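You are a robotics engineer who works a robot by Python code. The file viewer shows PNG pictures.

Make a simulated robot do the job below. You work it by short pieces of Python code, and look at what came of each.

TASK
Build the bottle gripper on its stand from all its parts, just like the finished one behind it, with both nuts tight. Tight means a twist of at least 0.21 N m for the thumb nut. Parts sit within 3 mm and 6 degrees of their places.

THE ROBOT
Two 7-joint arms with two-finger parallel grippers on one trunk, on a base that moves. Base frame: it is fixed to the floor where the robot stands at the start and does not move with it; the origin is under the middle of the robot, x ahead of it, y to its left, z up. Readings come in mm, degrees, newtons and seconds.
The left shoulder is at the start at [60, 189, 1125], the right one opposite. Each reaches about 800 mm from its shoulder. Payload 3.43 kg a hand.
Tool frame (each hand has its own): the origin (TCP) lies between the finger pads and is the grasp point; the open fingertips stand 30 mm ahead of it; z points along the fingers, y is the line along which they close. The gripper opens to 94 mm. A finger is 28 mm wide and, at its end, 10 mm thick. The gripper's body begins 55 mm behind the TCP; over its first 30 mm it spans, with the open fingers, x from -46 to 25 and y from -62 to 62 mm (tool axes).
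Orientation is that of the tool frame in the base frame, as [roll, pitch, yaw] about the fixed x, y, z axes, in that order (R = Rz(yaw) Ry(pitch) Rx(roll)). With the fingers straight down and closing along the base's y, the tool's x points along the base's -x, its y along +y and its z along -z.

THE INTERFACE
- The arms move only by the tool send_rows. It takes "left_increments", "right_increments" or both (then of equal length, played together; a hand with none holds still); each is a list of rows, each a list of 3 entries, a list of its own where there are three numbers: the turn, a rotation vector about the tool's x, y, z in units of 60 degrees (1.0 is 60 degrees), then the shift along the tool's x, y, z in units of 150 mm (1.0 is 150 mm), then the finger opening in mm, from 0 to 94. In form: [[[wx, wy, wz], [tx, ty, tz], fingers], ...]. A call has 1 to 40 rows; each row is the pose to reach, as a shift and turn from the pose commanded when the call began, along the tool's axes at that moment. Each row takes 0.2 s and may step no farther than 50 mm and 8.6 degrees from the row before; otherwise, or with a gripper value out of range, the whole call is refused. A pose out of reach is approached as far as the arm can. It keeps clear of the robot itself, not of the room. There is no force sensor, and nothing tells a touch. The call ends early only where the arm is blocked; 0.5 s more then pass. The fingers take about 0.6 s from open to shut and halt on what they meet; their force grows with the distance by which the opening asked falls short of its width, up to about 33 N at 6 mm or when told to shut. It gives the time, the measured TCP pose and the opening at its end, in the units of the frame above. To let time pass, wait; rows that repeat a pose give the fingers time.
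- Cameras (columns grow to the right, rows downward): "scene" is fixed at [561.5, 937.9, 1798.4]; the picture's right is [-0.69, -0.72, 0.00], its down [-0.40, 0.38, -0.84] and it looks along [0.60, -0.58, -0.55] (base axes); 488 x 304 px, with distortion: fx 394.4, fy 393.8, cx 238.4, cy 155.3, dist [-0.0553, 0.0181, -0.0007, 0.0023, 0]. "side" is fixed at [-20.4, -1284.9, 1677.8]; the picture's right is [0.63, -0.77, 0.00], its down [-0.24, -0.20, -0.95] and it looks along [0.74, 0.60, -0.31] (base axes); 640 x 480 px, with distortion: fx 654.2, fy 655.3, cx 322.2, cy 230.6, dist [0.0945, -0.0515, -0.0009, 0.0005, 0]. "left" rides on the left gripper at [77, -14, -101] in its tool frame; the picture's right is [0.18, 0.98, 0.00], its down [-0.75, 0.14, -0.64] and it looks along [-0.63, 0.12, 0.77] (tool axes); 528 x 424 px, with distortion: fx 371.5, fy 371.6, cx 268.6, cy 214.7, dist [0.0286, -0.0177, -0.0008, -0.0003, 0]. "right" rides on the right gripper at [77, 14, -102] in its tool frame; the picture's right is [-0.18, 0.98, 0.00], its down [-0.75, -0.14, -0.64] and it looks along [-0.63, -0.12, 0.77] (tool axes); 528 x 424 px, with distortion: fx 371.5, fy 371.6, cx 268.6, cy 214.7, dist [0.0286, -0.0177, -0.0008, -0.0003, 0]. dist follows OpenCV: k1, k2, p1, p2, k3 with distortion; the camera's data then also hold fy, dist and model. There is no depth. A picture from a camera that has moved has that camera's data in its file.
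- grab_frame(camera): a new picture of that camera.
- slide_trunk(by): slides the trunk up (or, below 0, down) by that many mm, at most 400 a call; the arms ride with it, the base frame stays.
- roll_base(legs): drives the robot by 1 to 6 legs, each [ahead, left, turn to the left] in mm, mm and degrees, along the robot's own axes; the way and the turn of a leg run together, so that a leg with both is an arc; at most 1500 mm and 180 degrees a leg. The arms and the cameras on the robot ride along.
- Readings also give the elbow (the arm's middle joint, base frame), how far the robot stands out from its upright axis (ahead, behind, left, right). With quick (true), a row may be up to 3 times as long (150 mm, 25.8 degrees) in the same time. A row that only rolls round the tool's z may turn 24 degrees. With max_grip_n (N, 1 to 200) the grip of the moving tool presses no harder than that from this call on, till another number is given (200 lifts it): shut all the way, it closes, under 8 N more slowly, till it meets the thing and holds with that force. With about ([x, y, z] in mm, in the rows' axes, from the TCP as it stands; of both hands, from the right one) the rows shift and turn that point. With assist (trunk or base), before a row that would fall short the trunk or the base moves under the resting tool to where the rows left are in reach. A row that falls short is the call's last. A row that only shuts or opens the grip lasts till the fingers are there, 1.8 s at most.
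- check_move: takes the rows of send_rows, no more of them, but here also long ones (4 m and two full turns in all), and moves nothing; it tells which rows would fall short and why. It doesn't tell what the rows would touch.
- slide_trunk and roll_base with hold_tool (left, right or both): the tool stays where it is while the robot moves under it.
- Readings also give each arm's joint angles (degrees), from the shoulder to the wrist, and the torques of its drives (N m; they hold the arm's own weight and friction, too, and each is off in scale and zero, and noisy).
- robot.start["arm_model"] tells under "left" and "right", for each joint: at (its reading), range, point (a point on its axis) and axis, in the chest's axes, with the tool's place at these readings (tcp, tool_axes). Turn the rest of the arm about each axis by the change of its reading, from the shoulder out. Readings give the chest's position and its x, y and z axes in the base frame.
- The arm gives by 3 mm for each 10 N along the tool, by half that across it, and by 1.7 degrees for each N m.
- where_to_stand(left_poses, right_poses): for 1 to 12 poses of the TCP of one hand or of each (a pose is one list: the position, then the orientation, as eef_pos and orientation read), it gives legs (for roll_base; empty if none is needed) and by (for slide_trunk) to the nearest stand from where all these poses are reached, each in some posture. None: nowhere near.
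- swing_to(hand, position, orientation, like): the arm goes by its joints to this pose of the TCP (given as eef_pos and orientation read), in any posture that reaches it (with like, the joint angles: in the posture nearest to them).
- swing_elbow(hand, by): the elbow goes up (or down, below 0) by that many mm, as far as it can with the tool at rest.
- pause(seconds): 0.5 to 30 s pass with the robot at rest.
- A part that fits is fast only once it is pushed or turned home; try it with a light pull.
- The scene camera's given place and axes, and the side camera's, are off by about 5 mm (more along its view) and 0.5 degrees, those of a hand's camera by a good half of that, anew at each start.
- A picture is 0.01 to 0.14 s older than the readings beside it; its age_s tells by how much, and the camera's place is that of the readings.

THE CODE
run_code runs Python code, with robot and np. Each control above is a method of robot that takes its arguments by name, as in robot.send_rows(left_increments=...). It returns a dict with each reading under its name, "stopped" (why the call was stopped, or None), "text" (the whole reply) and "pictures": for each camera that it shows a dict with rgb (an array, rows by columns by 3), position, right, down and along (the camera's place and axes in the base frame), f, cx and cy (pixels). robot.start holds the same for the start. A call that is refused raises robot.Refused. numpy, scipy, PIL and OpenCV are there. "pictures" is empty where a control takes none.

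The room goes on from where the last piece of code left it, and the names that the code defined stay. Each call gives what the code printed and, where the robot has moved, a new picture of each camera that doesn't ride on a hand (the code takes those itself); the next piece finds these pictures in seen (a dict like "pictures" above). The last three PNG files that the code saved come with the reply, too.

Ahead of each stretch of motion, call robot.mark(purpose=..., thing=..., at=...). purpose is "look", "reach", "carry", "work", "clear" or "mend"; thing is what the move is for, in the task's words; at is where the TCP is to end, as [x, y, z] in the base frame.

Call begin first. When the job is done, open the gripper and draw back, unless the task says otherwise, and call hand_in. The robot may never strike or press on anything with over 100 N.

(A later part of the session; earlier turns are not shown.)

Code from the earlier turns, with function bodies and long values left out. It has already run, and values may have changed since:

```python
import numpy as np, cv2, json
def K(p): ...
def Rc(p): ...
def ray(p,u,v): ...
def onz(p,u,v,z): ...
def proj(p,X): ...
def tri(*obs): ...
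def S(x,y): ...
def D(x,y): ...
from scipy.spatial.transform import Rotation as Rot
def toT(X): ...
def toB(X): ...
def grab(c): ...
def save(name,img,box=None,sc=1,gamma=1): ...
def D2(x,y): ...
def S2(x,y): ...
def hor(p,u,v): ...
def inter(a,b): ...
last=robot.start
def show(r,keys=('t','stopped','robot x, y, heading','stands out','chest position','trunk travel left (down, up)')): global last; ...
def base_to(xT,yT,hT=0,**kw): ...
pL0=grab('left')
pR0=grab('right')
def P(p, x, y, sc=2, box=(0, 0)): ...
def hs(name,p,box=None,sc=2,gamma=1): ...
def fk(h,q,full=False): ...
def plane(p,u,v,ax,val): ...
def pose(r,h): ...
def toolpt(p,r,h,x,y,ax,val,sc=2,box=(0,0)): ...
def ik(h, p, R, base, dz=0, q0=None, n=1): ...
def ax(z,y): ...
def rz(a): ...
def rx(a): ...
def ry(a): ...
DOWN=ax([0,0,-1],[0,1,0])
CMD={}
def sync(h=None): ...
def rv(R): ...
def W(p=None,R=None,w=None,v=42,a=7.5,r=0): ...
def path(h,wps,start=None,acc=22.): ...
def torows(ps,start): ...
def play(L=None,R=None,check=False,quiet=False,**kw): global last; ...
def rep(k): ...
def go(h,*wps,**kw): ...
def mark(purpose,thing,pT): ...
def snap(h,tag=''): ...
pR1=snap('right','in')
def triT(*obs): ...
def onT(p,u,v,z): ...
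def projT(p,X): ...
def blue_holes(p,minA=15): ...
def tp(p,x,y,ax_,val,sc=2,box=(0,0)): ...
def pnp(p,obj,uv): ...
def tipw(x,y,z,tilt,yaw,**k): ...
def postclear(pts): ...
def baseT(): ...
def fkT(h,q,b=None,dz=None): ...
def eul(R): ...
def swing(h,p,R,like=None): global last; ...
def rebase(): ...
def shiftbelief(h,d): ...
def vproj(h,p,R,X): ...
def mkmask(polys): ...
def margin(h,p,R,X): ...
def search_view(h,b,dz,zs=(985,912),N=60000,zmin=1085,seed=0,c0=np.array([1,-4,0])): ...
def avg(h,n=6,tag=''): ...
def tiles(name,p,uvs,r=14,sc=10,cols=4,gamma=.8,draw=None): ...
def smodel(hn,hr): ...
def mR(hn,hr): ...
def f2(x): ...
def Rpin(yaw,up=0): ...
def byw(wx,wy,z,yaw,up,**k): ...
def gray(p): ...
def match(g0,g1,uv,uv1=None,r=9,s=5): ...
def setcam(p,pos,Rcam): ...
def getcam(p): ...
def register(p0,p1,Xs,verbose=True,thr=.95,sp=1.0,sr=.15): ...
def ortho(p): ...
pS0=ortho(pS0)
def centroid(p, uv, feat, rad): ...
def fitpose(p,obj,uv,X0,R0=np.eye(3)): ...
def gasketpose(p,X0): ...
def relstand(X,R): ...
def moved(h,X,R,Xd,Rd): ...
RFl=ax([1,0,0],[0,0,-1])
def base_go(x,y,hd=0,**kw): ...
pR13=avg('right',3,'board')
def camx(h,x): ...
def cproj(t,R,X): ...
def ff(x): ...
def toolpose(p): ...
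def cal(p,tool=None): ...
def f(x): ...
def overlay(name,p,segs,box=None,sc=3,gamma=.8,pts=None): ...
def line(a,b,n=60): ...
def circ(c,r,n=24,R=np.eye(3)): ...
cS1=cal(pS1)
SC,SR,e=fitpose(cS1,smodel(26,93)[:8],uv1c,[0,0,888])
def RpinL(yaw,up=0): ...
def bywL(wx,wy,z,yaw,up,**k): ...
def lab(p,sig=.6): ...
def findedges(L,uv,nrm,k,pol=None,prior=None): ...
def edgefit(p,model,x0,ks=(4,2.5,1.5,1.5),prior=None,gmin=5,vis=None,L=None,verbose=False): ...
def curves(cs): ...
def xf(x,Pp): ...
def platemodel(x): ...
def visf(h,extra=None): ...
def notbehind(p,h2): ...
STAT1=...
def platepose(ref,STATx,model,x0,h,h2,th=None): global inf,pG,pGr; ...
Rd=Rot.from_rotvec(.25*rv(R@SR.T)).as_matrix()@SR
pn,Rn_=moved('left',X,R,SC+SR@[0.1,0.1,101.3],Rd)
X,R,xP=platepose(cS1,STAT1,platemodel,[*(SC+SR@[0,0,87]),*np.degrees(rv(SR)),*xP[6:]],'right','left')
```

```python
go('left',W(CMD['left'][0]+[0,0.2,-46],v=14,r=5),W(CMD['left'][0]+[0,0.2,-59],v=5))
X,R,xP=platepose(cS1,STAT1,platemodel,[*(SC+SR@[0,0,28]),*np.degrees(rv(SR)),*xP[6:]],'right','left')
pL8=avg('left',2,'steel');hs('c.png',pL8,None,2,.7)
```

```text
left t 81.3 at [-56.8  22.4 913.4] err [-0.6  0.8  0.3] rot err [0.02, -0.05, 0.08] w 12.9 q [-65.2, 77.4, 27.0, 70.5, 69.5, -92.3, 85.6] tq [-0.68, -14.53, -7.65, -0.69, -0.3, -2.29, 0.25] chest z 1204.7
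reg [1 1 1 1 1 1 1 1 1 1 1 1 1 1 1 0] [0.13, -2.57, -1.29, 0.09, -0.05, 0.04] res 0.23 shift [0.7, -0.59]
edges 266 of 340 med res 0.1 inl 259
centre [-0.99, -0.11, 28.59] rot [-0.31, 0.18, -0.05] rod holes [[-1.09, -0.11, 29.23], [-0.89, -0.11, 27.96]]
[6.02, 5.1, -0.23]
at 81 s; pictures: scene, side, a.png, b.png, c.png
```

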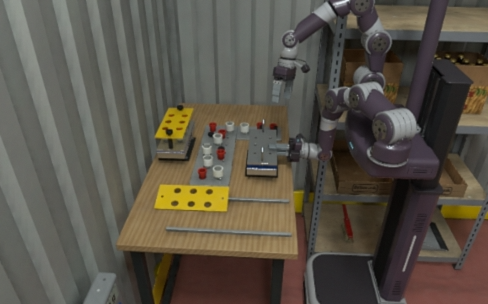

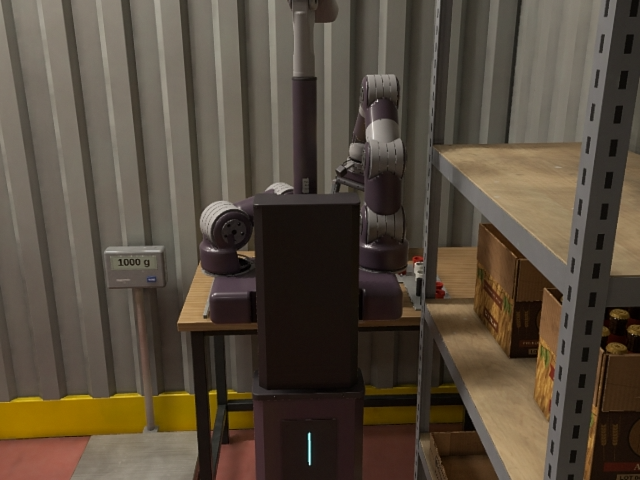

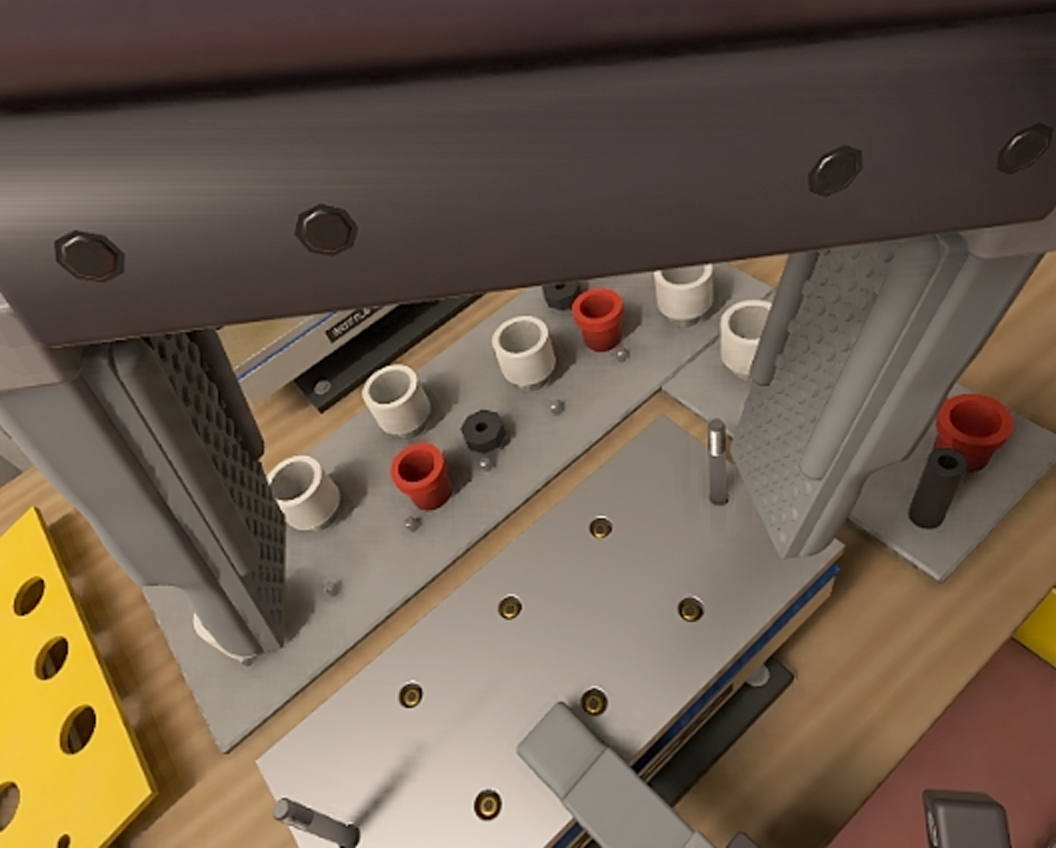

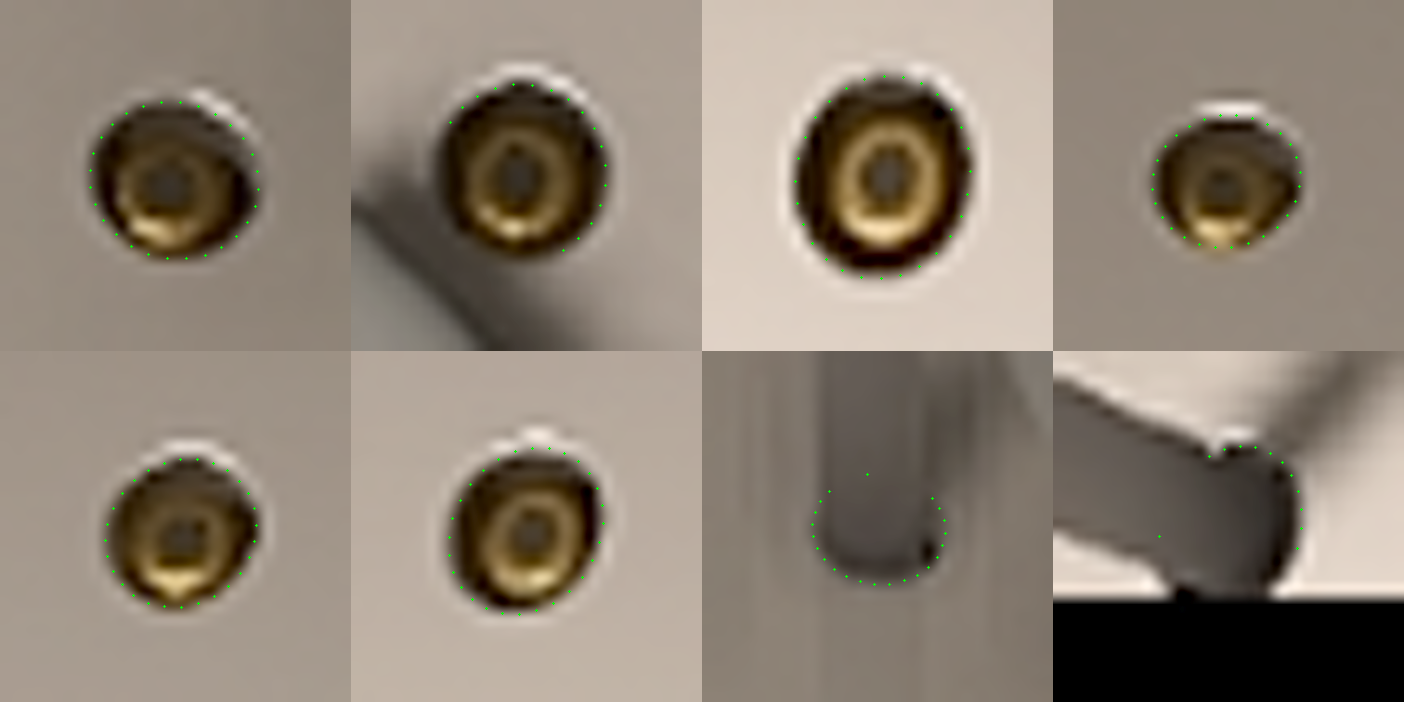

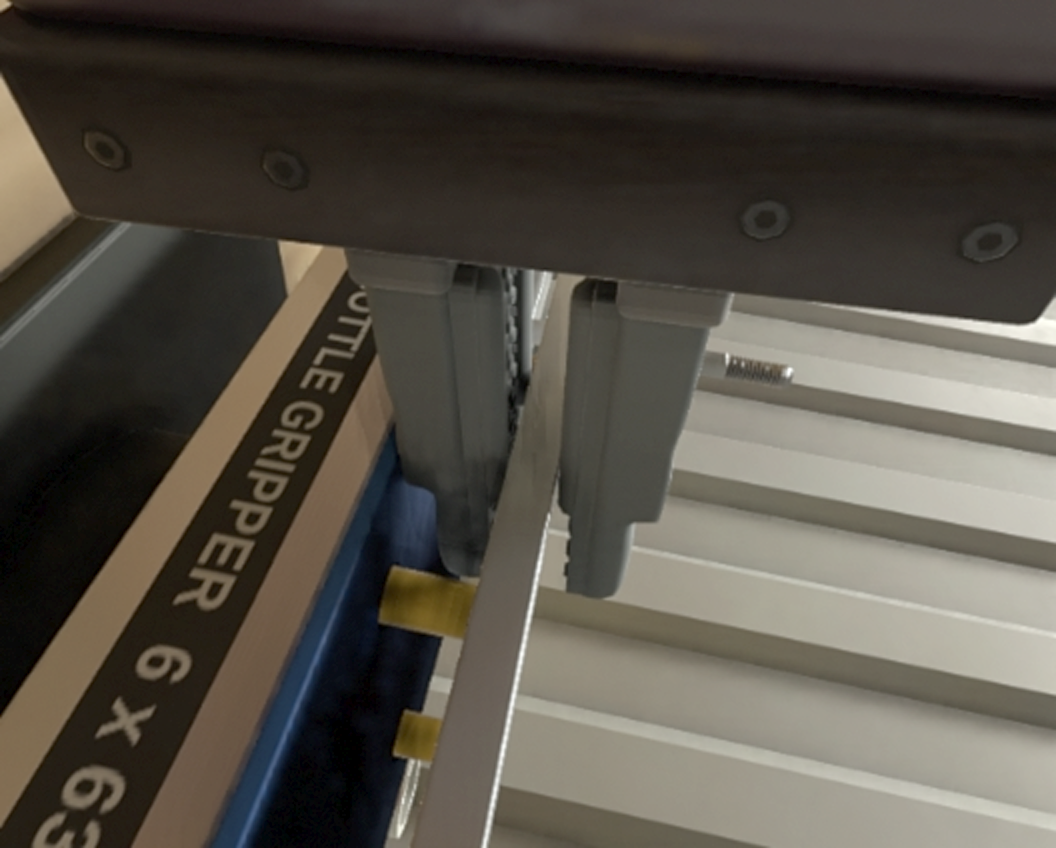

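```python
p0,R0,_=CMD['left']
st=(p0+[0,0,3.5],R0,20.)
ps=[(p0+[0,0,2],R0,17.),st]+path('left',[W(p0+[-14,0,3.5],v=8,r=4),W(p0+[-34,0,0],v=8,r=4),W(p0+[-50,2,2],v=12)],start=st)
print(play(L=ps,check=True))
mark('clear','steel plate',ps[-1][0])
play(L=ps)
X,R,xP=platepose(cS1,STAT1,platemodel,[*(SC+SR@[-.5,0,9.5]),*np.degrees(rv(SR)),*xP[6:]],'right','left')
pL8=avg('left',2,'steel');hs('c.png',pL8,None,2,.7)
```

```text
left hand would fall short: row 3, 4, 5, 6, 7, 8, 9 (row 3: the arm would meet the robot's body; short by 3.0 mm and 0.0 degrees; the last pose is in reach with the trunk moved by -250.0 mm; with assist the robot looks for a place from which the rows are in reach)
left t 82.3 at [-56.4  22.6 917.6] err [49.9 -1.   2.5] rot err [0.39, 0.48, -0.02] w 19.8 q [-65.3, 76.2, 27.3, 71.6, 69.6, -91.8, 85.5] tq [-2.0, -13.23, -6.83, 0.06, -0.13, -2.14, 0.28] chest z 1204.6
reg [1 1 1 1 1 1 1 1 1 1 1 1 1 1 1 0] [0.83, -2.59, -1.6, 0.08, -0.03, 0.03] res 0.58 shift [0.64, -0.78]
edges 209 of 340 med res 0.25 inl 138
centre [-1.99, -0.21, 14.23] rot [0.53, -1.01, -0.18] rod holes [[-2.36, -0.21, 13.13], [-1.61, -0.22, 15.34]]
[2.43, 2.82, 1.16]
at 82 s; pictures: scene, side, a.png, b.png, c.png
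```

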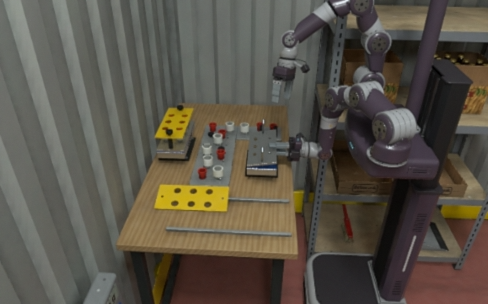

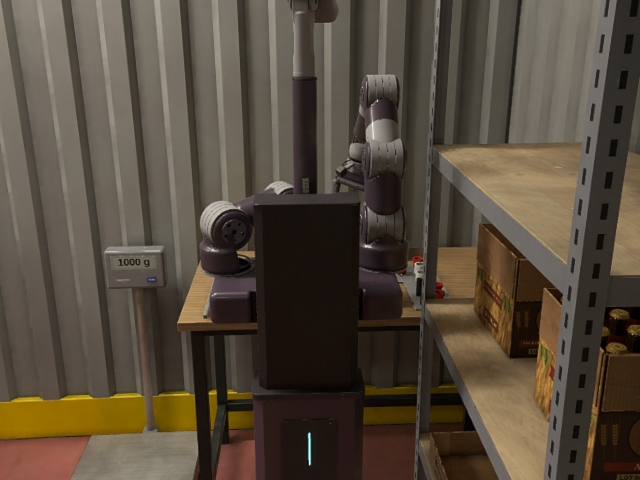

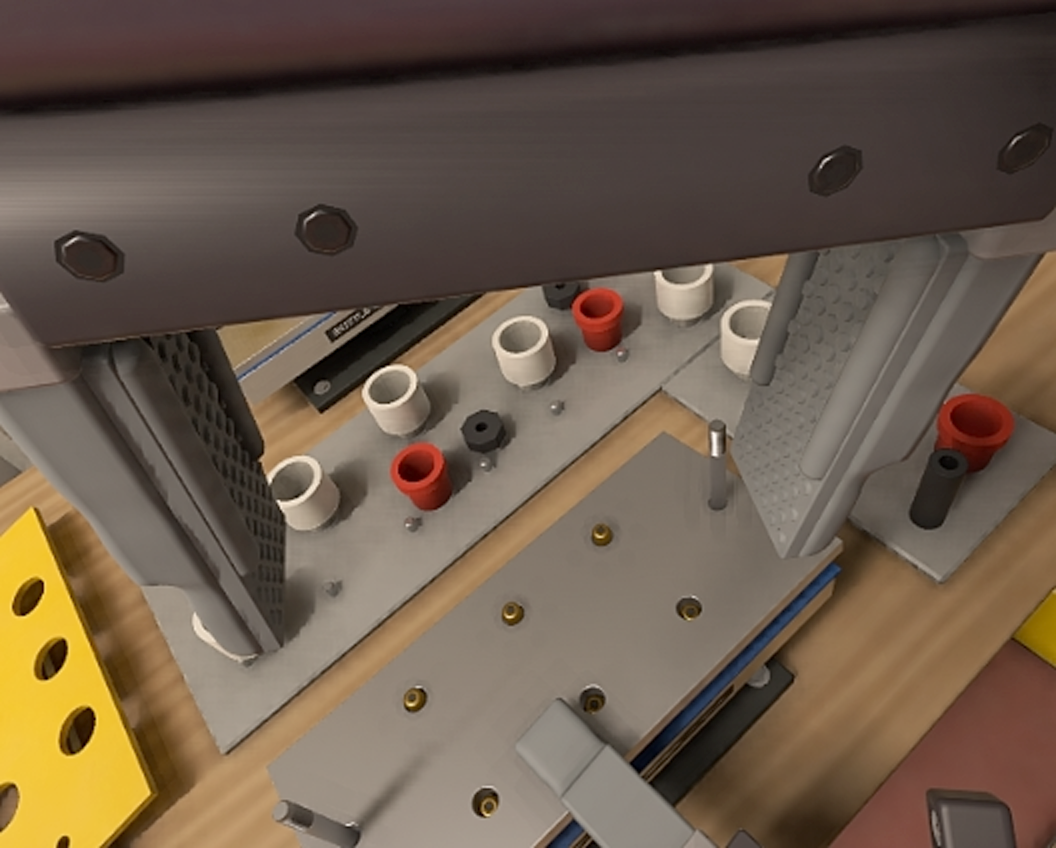

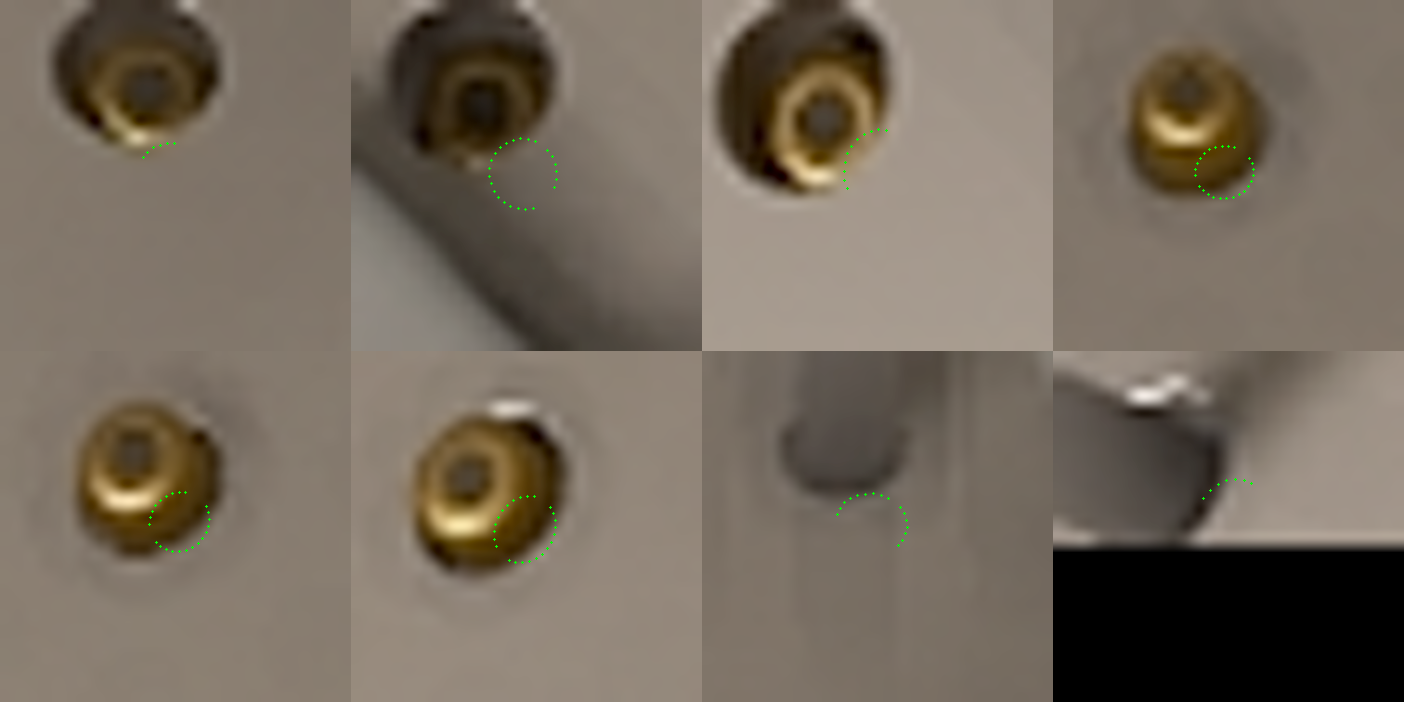

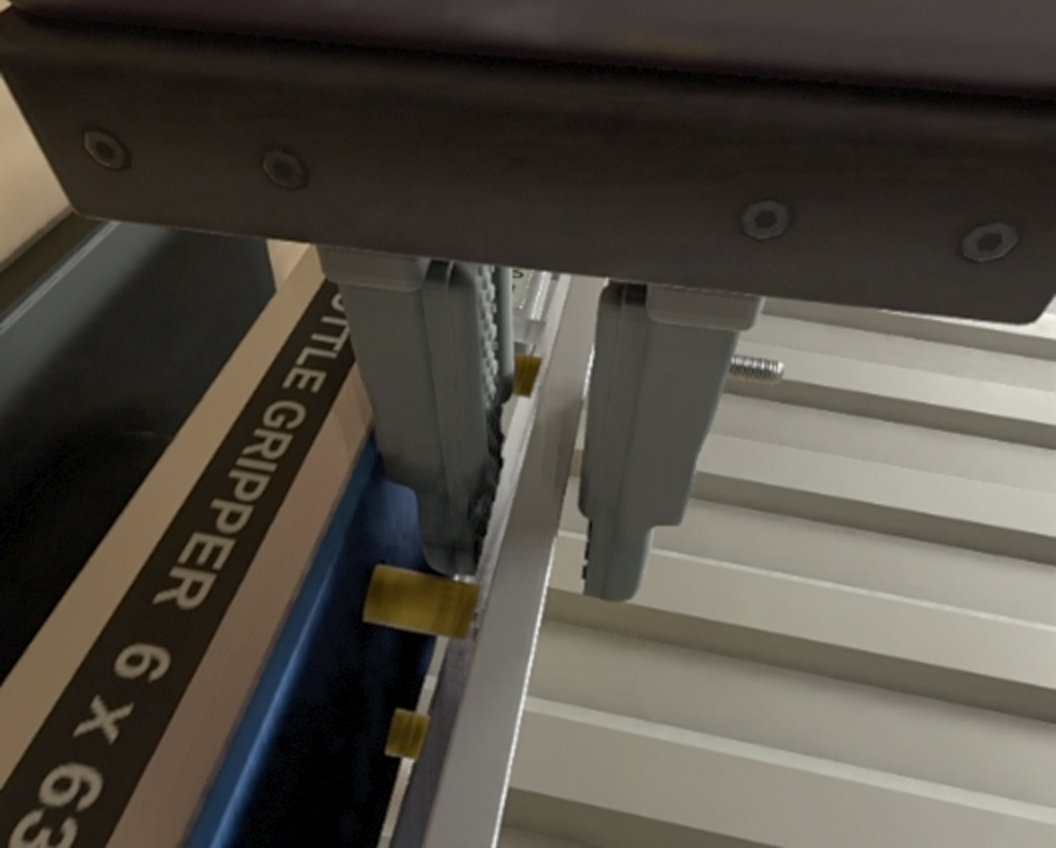

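```python
_play=play
def play(L=None,R=None,check=False,quiet=False,force=False,**kw):
    if check: return _play(L,R,check=True)
    t=_play(L,R,check=True)
    if 'every row is in reach' not in t and not force: raise RuntimeError(t)
    return _play(L,R,quiet=quiet,**kw)
mark('clear','steel plate',[-106,22,917])
r=robot.roll_base(legs=[[-50,0,0]]);show(r)
for h in('left','right'): CMD[h]=(*pose(last,h),CMD[h][2])
CMD['left']=(CMD['left'][0],CMD['left'][1],20.)
pS2=avg('right',4,'stand');hs('a.png',pS2,None,2,.8)
pL8=avg('left',2,'steel');hs('c.png',pL8,None,2,.7)
```

```text
t 84.2; stopped stopped in leg 1: the robot was blocked; the commanded pose is now the measured one; robot x, y, heading [1070.2, -345.6, 42.2]; stands out [454.0, 259.0, 275.0, 265.0]; chest position [1069.4, -344.4, 1204.9]; trunk travel left (down, up) [-777.0, 213.0]; 
left T [-67.5  22.4 916.6] [-87.1, 0.2, -43.6] w 20.6 q [-64.3, 76.0, 27.2, 71.5, 68.3, -90.9, 84.9]
right T [ -89.3    2.9 1161.9] [167.5, -0.1, -165.9] w 94.0 q [-1.7, 0.1, 18.5, 109.4, 14.9, 46.7, 20.2]
at 84 s; pictures: scene, side, a.png, c.png
```

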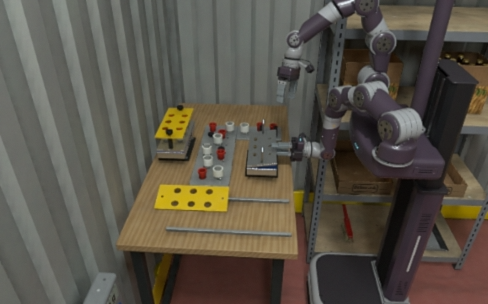

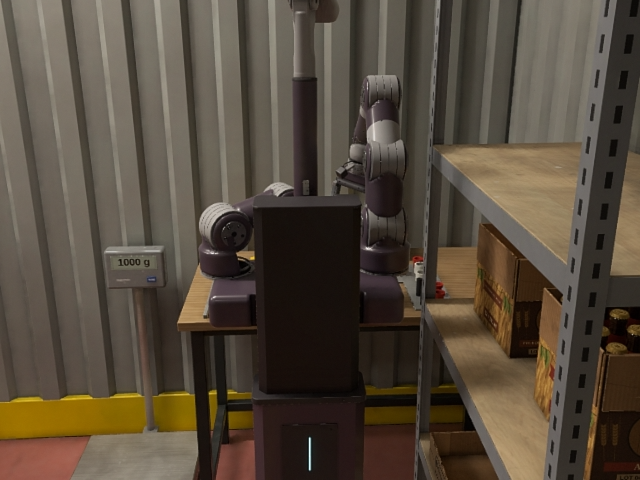

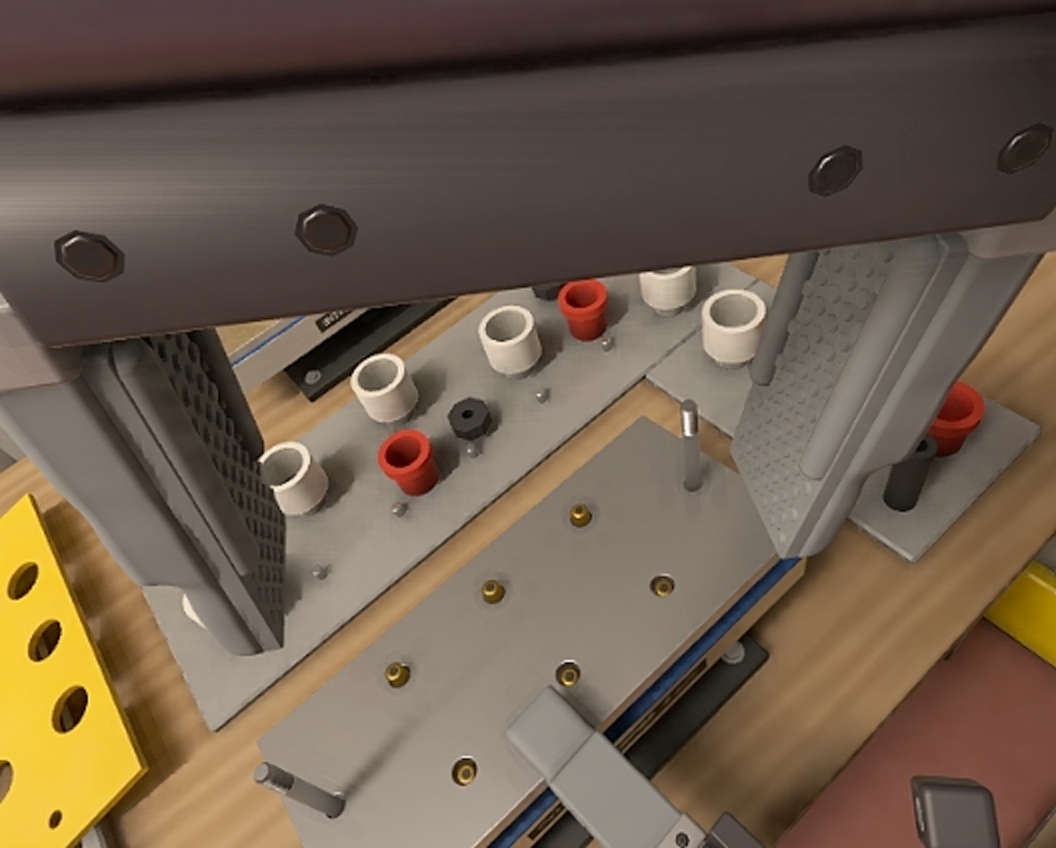

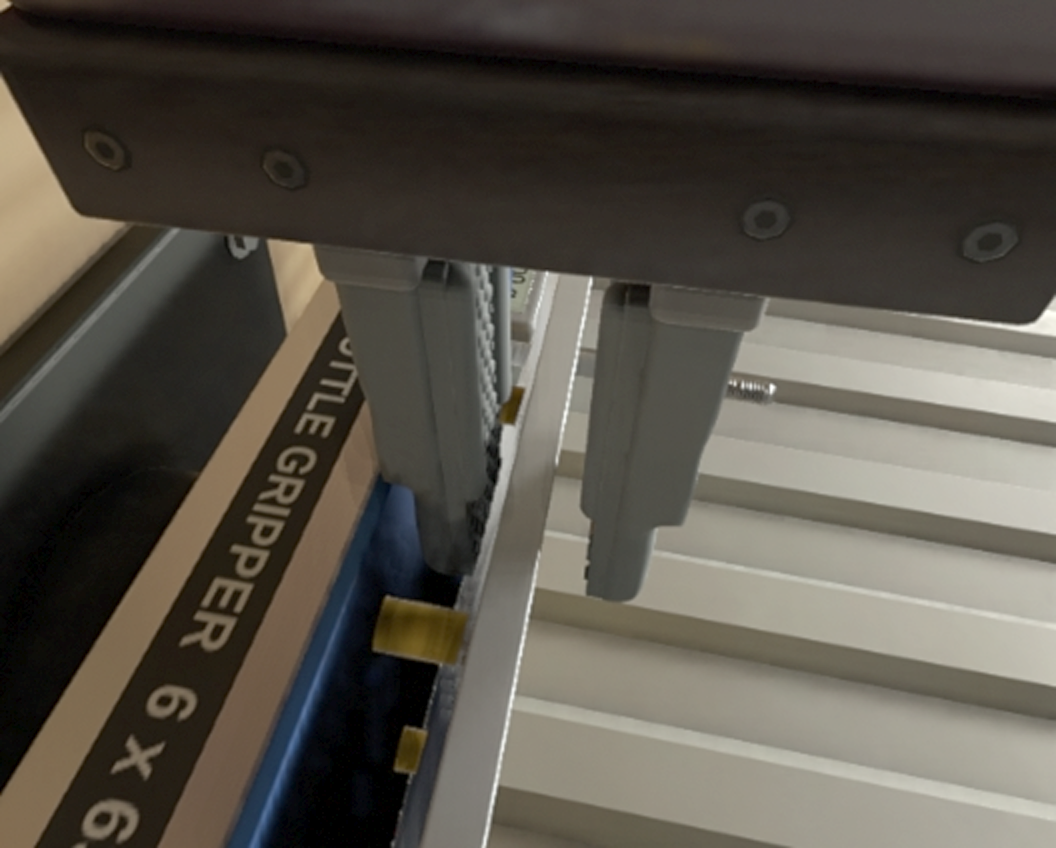

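```python
rep('left');print(last['text'][:200])
p0,R0,_=CMD['left']
for yaw in(0,10,20,28):
    ps=path('left',[W(p0+[-12,0,-1],rz(yaw*.3)@R0,v=8,r=4),W(p0+[-32,0,-3],rz(yaw)@R0,v=8)])
    print(yaw,len(ps),play(L=ps,check=True))
X,R,xP=platepose(cal(pS2),STAT1[:0] if 0 else STAT1,platemodel,[-5,-1,887.8+21,0,8,0,6.05,5.1,-.2],'right','left') if 0 else (X,R,xP)
hs('a.png',pL8,(150,130,400,424),5,.6)
```

```text
left t 84.2 at [-67.5  22.4 916.6] err [0. 0. 0.] rot err [0.0, 0.0, 0.0] w 20.6 q [-64.3, 76.0, 27.2, 71.5, 68.3, -90.9, 84.9] tq [0.03, -15.37, -8.85, -1.25, -0.06, -3.55, 0.08] chest z 1204.9
t: 84.2
left_eef_pos: [1461.7, -152.8, 916.6]
left_orientation: [-87.1, 0.2, -43.6]
left_gripper_width: 20.6
left_joint angles: [-64.3, 76.0, 27.2, 71.5, 68.3, -90.9, 84.9]
left_joint torques: [0.03, 
0 5 left hand would fall short: row 2, 3, 4, 5 (row 2: the arm would meet the robot's body; short by 4.0 mm and 0.0 degrees; the last pose is in reach with the trunk moved by -250.0 mm; with assist the robot looks for a place from which the rows are in reach)
10 5 left hand would fall short: row 2, 3, 4, 5 (row 2: the arm would meet the robot's body; short by 6.0 mm and 2.0 degrees; the last pose is in reach with the trunk moved by -250.0 mm; with assist the robot looks for a place from which the rows are in reach)
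20 5 left hand would fall short: row 2, 3, 4, 5 (row 2: the arm would meet the robot's body; short by 6.0 mm and 3.0 degrees; the last pose is in reach with the trunk moved by -150.0 mm; with assist the robot looks for a place from which the rows are in reach)
28 6 left hand would fall short: row 3, 4, 5, 6 (row 3: the arm would meet the robot's body; short by 7.0 mm and 6.0 degrees; the last pose is in reach with the trunk moved by -100.0 mm; with assist the robot looks for a place from which the rows are in reach)
at 84 s; pictures: scene, side, a.png
```

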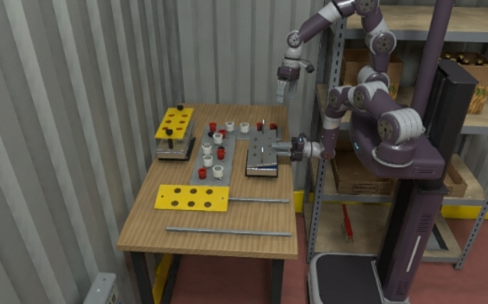

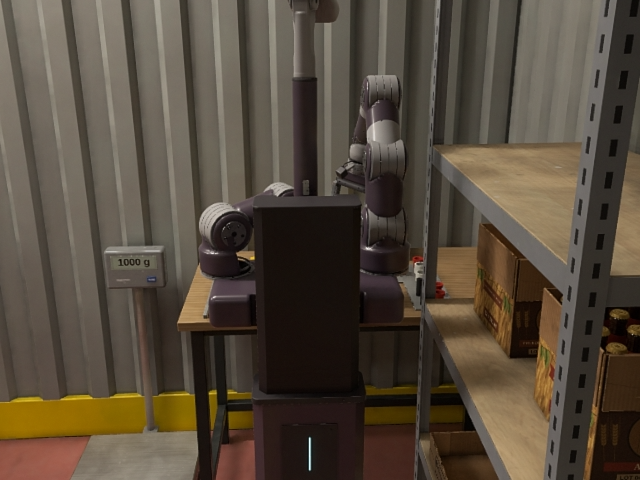

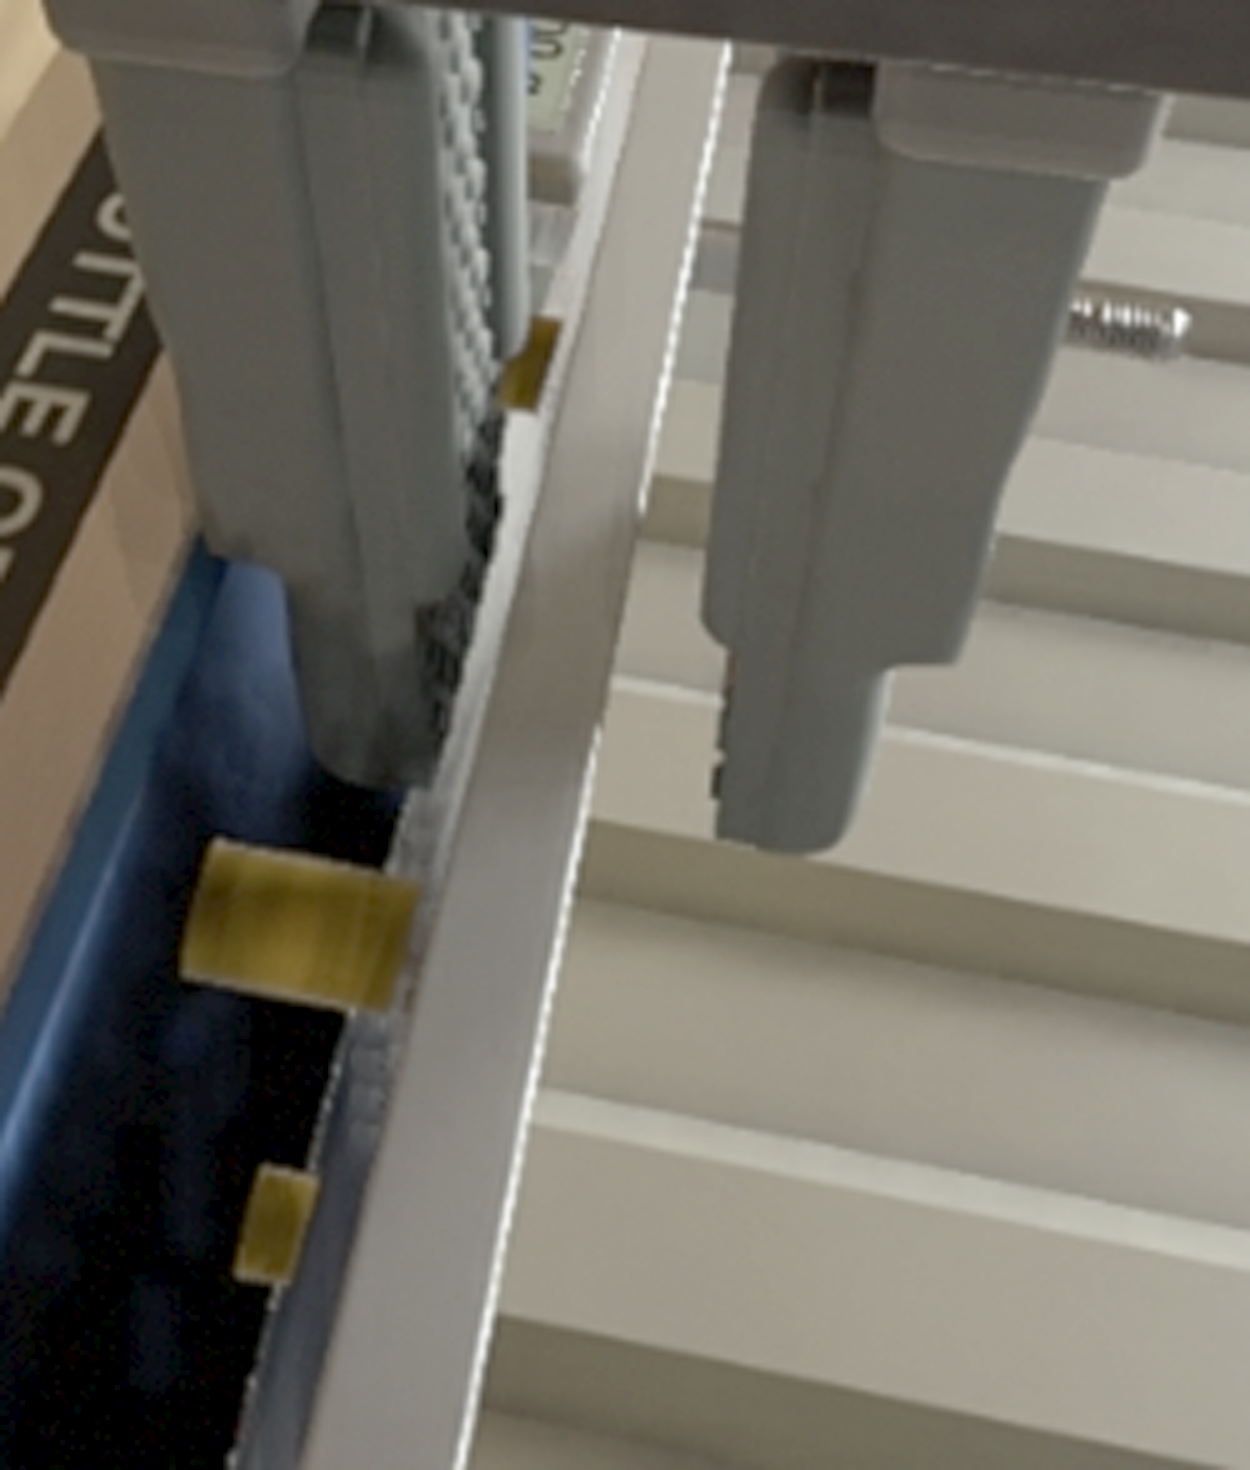

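```python
r=robot.roll_base(legs=[[-50,0,0]],hold_tool='left');show(r)
for h in('left','right'): CMD[h]=(*pose(last,h),CMD[h][2])
rep('left')
p0,R0,_=CMD['left']
ps=path('left',[W(p0+[-10,0,-1],v=7,r=4),W(p0+[-22,0,-4],v=7,r=4),W(p0+[-38,0,-4],v=9)])
print(play(L=ps,check=True))
pL8=avg('left',2,'steel');hs('c.png',pL8,None,2,.7)
```

```text
t 85.8; stopped None; robot x, y, heading [1026.9, -379.6, 41.9]; stands out [505.0, 263.0, 278.0, 265.0]; chest position [1031.6, -380.1, 1204.8]; trunk travel left (down, up) [-777.0, 213.0]; 
left T [-67.2  22.5 916.4] [-87.1, 0.1, -43.4] w 20.8 q [-57.4, 78.6, 24.3, 66.7, 61.6, -88.0, 80.7]
right T [-139.3    2.2 1163.1] [167.5, -0.1, -165.9] w 94.0 q [-1.7, 0.1, 18.5, 109.4, 14.9, 46.7, 20.2]
left t 85.8 at [-67.2  22.5 916.4] err [0. 0. 0.] rot err [0.0, 0.0, 0.0] w 20.8 q [-57.4, 78.6, 24.3, 66.7, 61.6, -88.0, 80.7] tq [-0.9, -17.27, -9.47, -1.05, -0.13, -4.02, 0.21] chest z 1204.8
every row is in reach
at 86 s; pictures: scene, side, c.png
```

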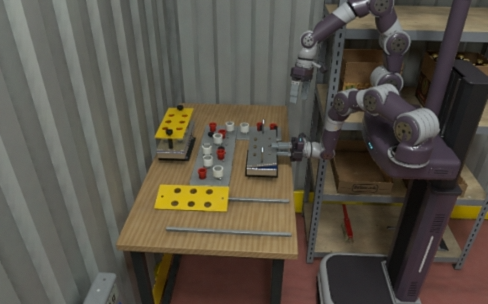

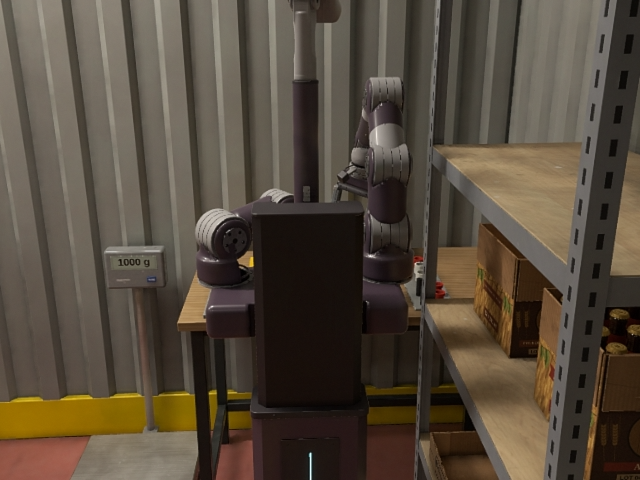

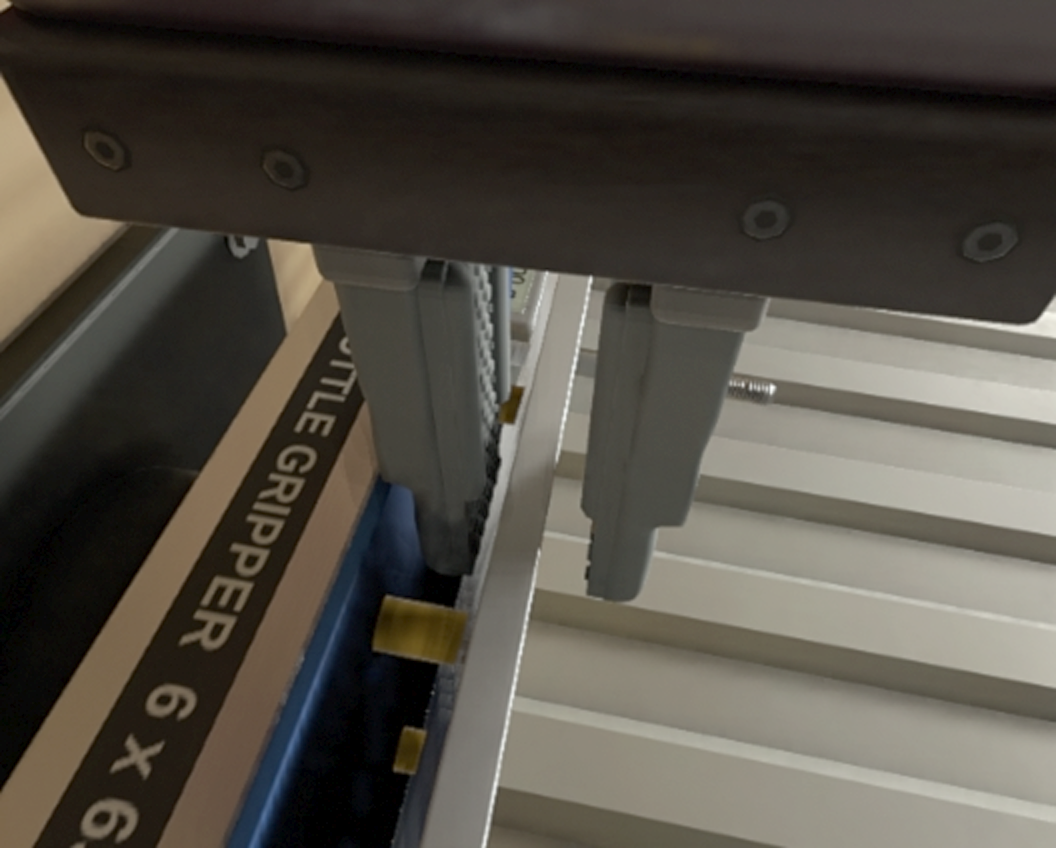

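```python
play(L=ps)
pS2=avg('right',4,'stand');hs('a.png',pS2,None,2,.8)
pL8=avg('left',2,'steel');hs('c.png',pL8,None,2,.7)
```

```text
left t 87.8 at [-105.    21.7  913.2] err [ 0.2 -0.7  0.8] rot err [0.29, 0.12, -0.2] w 19.9 q [-62.3, 77.3, 26.8, 69.1, 66.5, -90.2, 83.5] tq [-0.2, -13.59, -7.6, -0.58, -0.11, -1.92, -0.03] chest z 1204.8
at 88 s; pictures: scene, side, a.png, c.png
```

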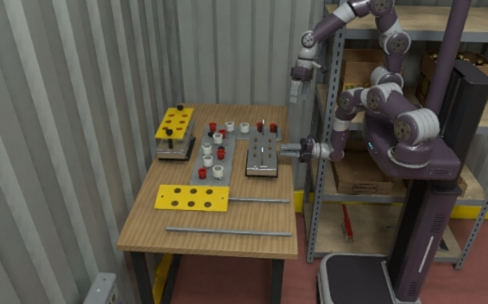

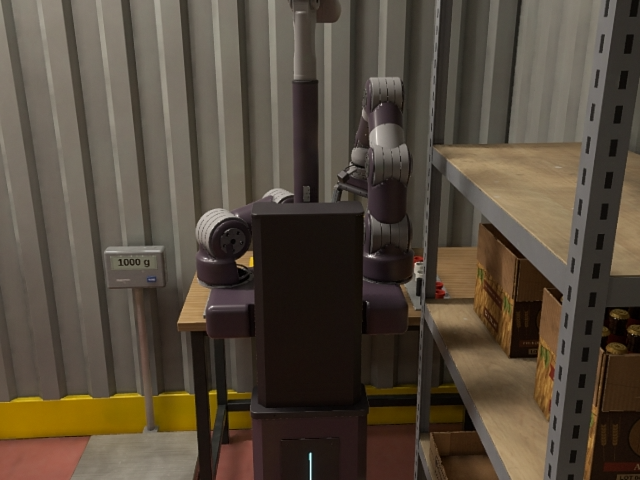

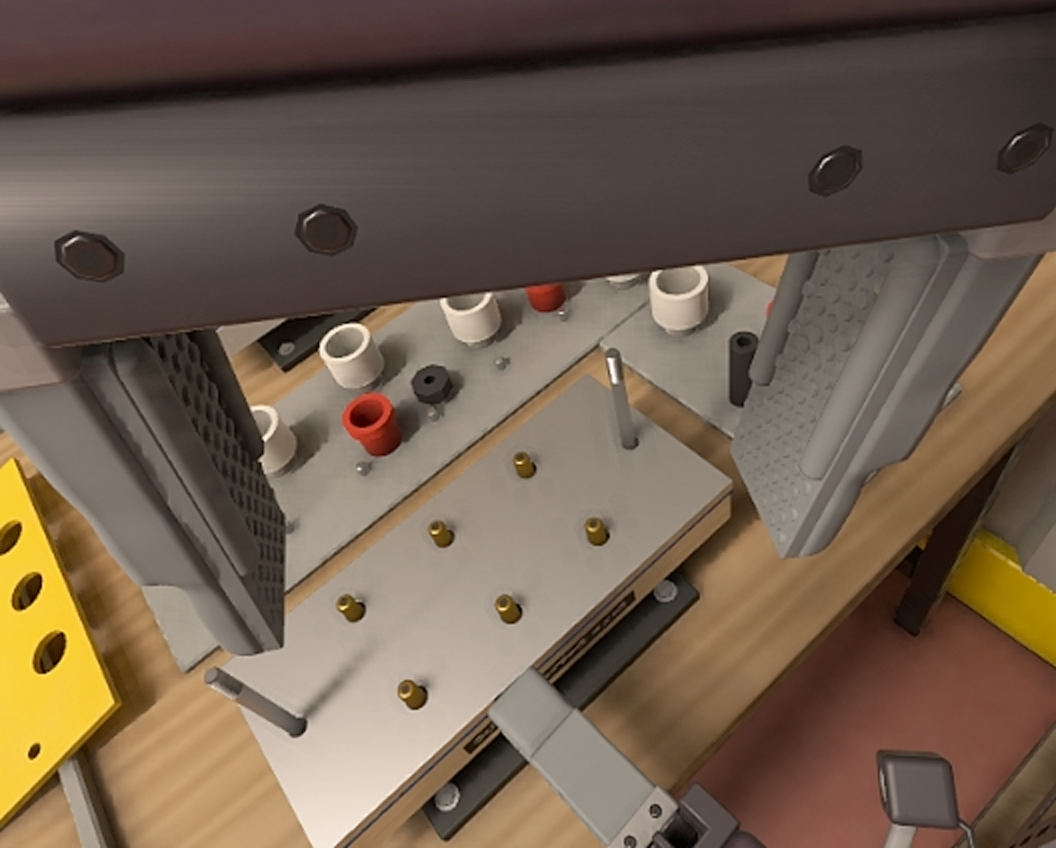

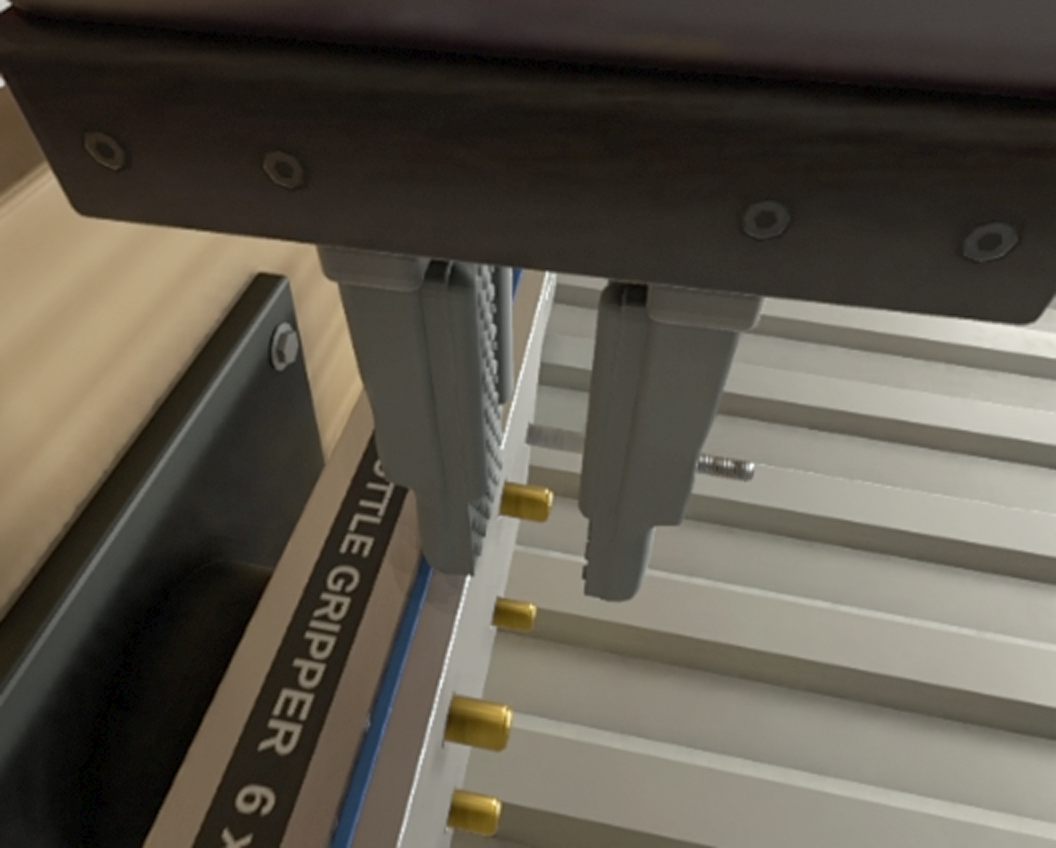

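```python
cS0,cR0,cR1,cR13,cS2=cal(pS0 if 'tcp' in pS0 else pS0),cal(pR0),cal(pR1),cal(pR13),cal(pS2)
obs={'w1':[(cR1,212,828,2)],'w2':[(cR1,362,694,2),(cR13,789,899,2.5),(cS0,552,446,2.5),(cS1,372,596,2.5)],'w3':[(cR1,524,633,2),(cR13,918,714,2.5),(cS0,716,485,2.5),(cS1,493,480,2.5)],
'w4':[(cR1,700,668,2),(cR13,1138,633,2.5),(cS0,861,594,2.5),(cS1,653,418,2.5)],'w5':[(cR1,951,711,2),(cS1,855,342,2.5)],'w6':[(cS0,1060,862,2.5),(cS2,679,279,2)],
'r1':[(cR1,223,703,2),(cS0,423,393,2.5),(cR13,623,1022,2.5)],'r2':[(cR1,502,764,2),(cR13,1007,877,2.5),(cS0,646,565,2.5),(cS1,525,578,2.5)],'r3':[(cR1,813,680,2),(cR13,1247,575,2.5),(cS1,748,380,2.5)],'r4':[(cR1,877,579,2)],
'r6':[(cR0,986,538,2),(cS1,1218,518,2.5)],'r5':[(cR0,935,444,2)],'s1':[(cR0,925,545,2),(cS1,1187,574,2.5)],'s2':[(cS0,1041,1014,2.5),(cS2,743,339,2)],
'n1':[(cR1,599,747,2),(cR13,1079,793,2.5),(cS0,731,610,2.5),(cS1,604,533,2.5)],'n2':[(cR1,779,605,2),(cS0,944,602,2.5),(cS1,700,359,2.5)],
'mnut':[(cR1,369,339,2),(cR13,539,475,2.5)]}
PART={}
for k,v in obs.items():
    if len(v)>1: X,e=triT(*[P(p,x,y,s_) for p,x,y,s_ in v]);PART[k]=X;print(k,X,e)
for k in('w1','r4','r5'):
    p,x,y,s_=obs[k][0];PART[k]=onT(*P(p,x,y,s_),PART['w2' if k[0]=='w' else 'r2'][2]);print(k,PART[k])
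print('board',triT(P(cS1,286,935,2.5),P(cS2,184,670),P(cal(pL0),730,497)),triT(P(cS1,1176,718,2.5),P(cR0,855,661)))
b,dz=baseT();print(b,dz)
ppark=np.array([b[0]+410,b[1]+215,1150]);qP,e,_=ik('left',ppark,rz(-20)@DOWN,b,dz,q0=[0,15,20,100,0,45,0]);print(ppark,qP,e)
pu=np.array([-70,170,1060.]);Ru=rz(-12)@ry(22)@RFl@rz(30);qu,e,_=ik('left',pu,Ru,b,dz);print(qu,e)
print([ (fkT('left',qu+t*(qP-qu))[0]).round().tolist() for t in (.25,.5,.75)])
wps=[W([-108,60,975],rz(-2)@RFl,r=40),W(pu,Ru,60)];print(play(L=path('left',wps),check=True))
```

```text
w2 [227.2  45.  874.5] [1.6, 1.0, 2.3, 1.6]
w3 [245.2 -50.4 874. ] [0.9, 0.8, 2.0, 1.9]
w4 [ 206.5 -145.   874. ] [0.3, 0.3, 0.8, 0.8]
w5 [ 161.7 -270.5  869.2] [3.0, 3.0]
w6 [  81.7 -251.3  881.9] [0.2, 0.2]
r1 [239.9 123.4 866.5] [2.6, 1.4, 1.2]
r2 [179.4 -25.3 863.7] [1.0, 0.4, 1.9, 1.4]
r3 [ 193.3 -208.7  863.1] [1.4, 0.7, 0.8]
r6 [ -49.6 -292.7  852.7] [1.3, 1.3]
s1 [ -65.8 -228.9  892.2] [0.2, 0.2]
s2 [   9.9 -234.9  881.3] [1.0, 1.0]
n1 [183.5 -80.5 846.5] [1.8, 0.5, 1.8, 1.7]
n2 [ 243.6 -211.4  852. ] [2.5, 1.1, 2.9]
mnut [395.5  15.7 979.5] [0.6, 0.6]
w1 [173.4 119.9 874.5]
r4 [ 244.7 -276.2  863.7]
r5 [   5.9 -289.3  863.7]
board (array([130.5, 177.9, 817.4]), [2.3, 0.3, 2.6]) (array([ -92.9, -202.5,  831.1]), [0.1, 0.1])
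(np.float64(-538.9869766326029), np.float64(144.05151516192393), np.float64(-0.16159592368140352)) 80.29999999999973
[-129.   359.1 1150. ] [  4.4   7.2  17.  103.6  -0.   52.2 -24.3] 0.0
[-28.7  28.8  25.8 126.5  16.7 -69.1  60.4] 0.0
[[-48.0, 201.0, 1047.0], [-50.0, 244.0, 1058.0], [-76.0, 299.0, 1092.0]]
every row is in reach
at 88 s; pictures: scene, side
```

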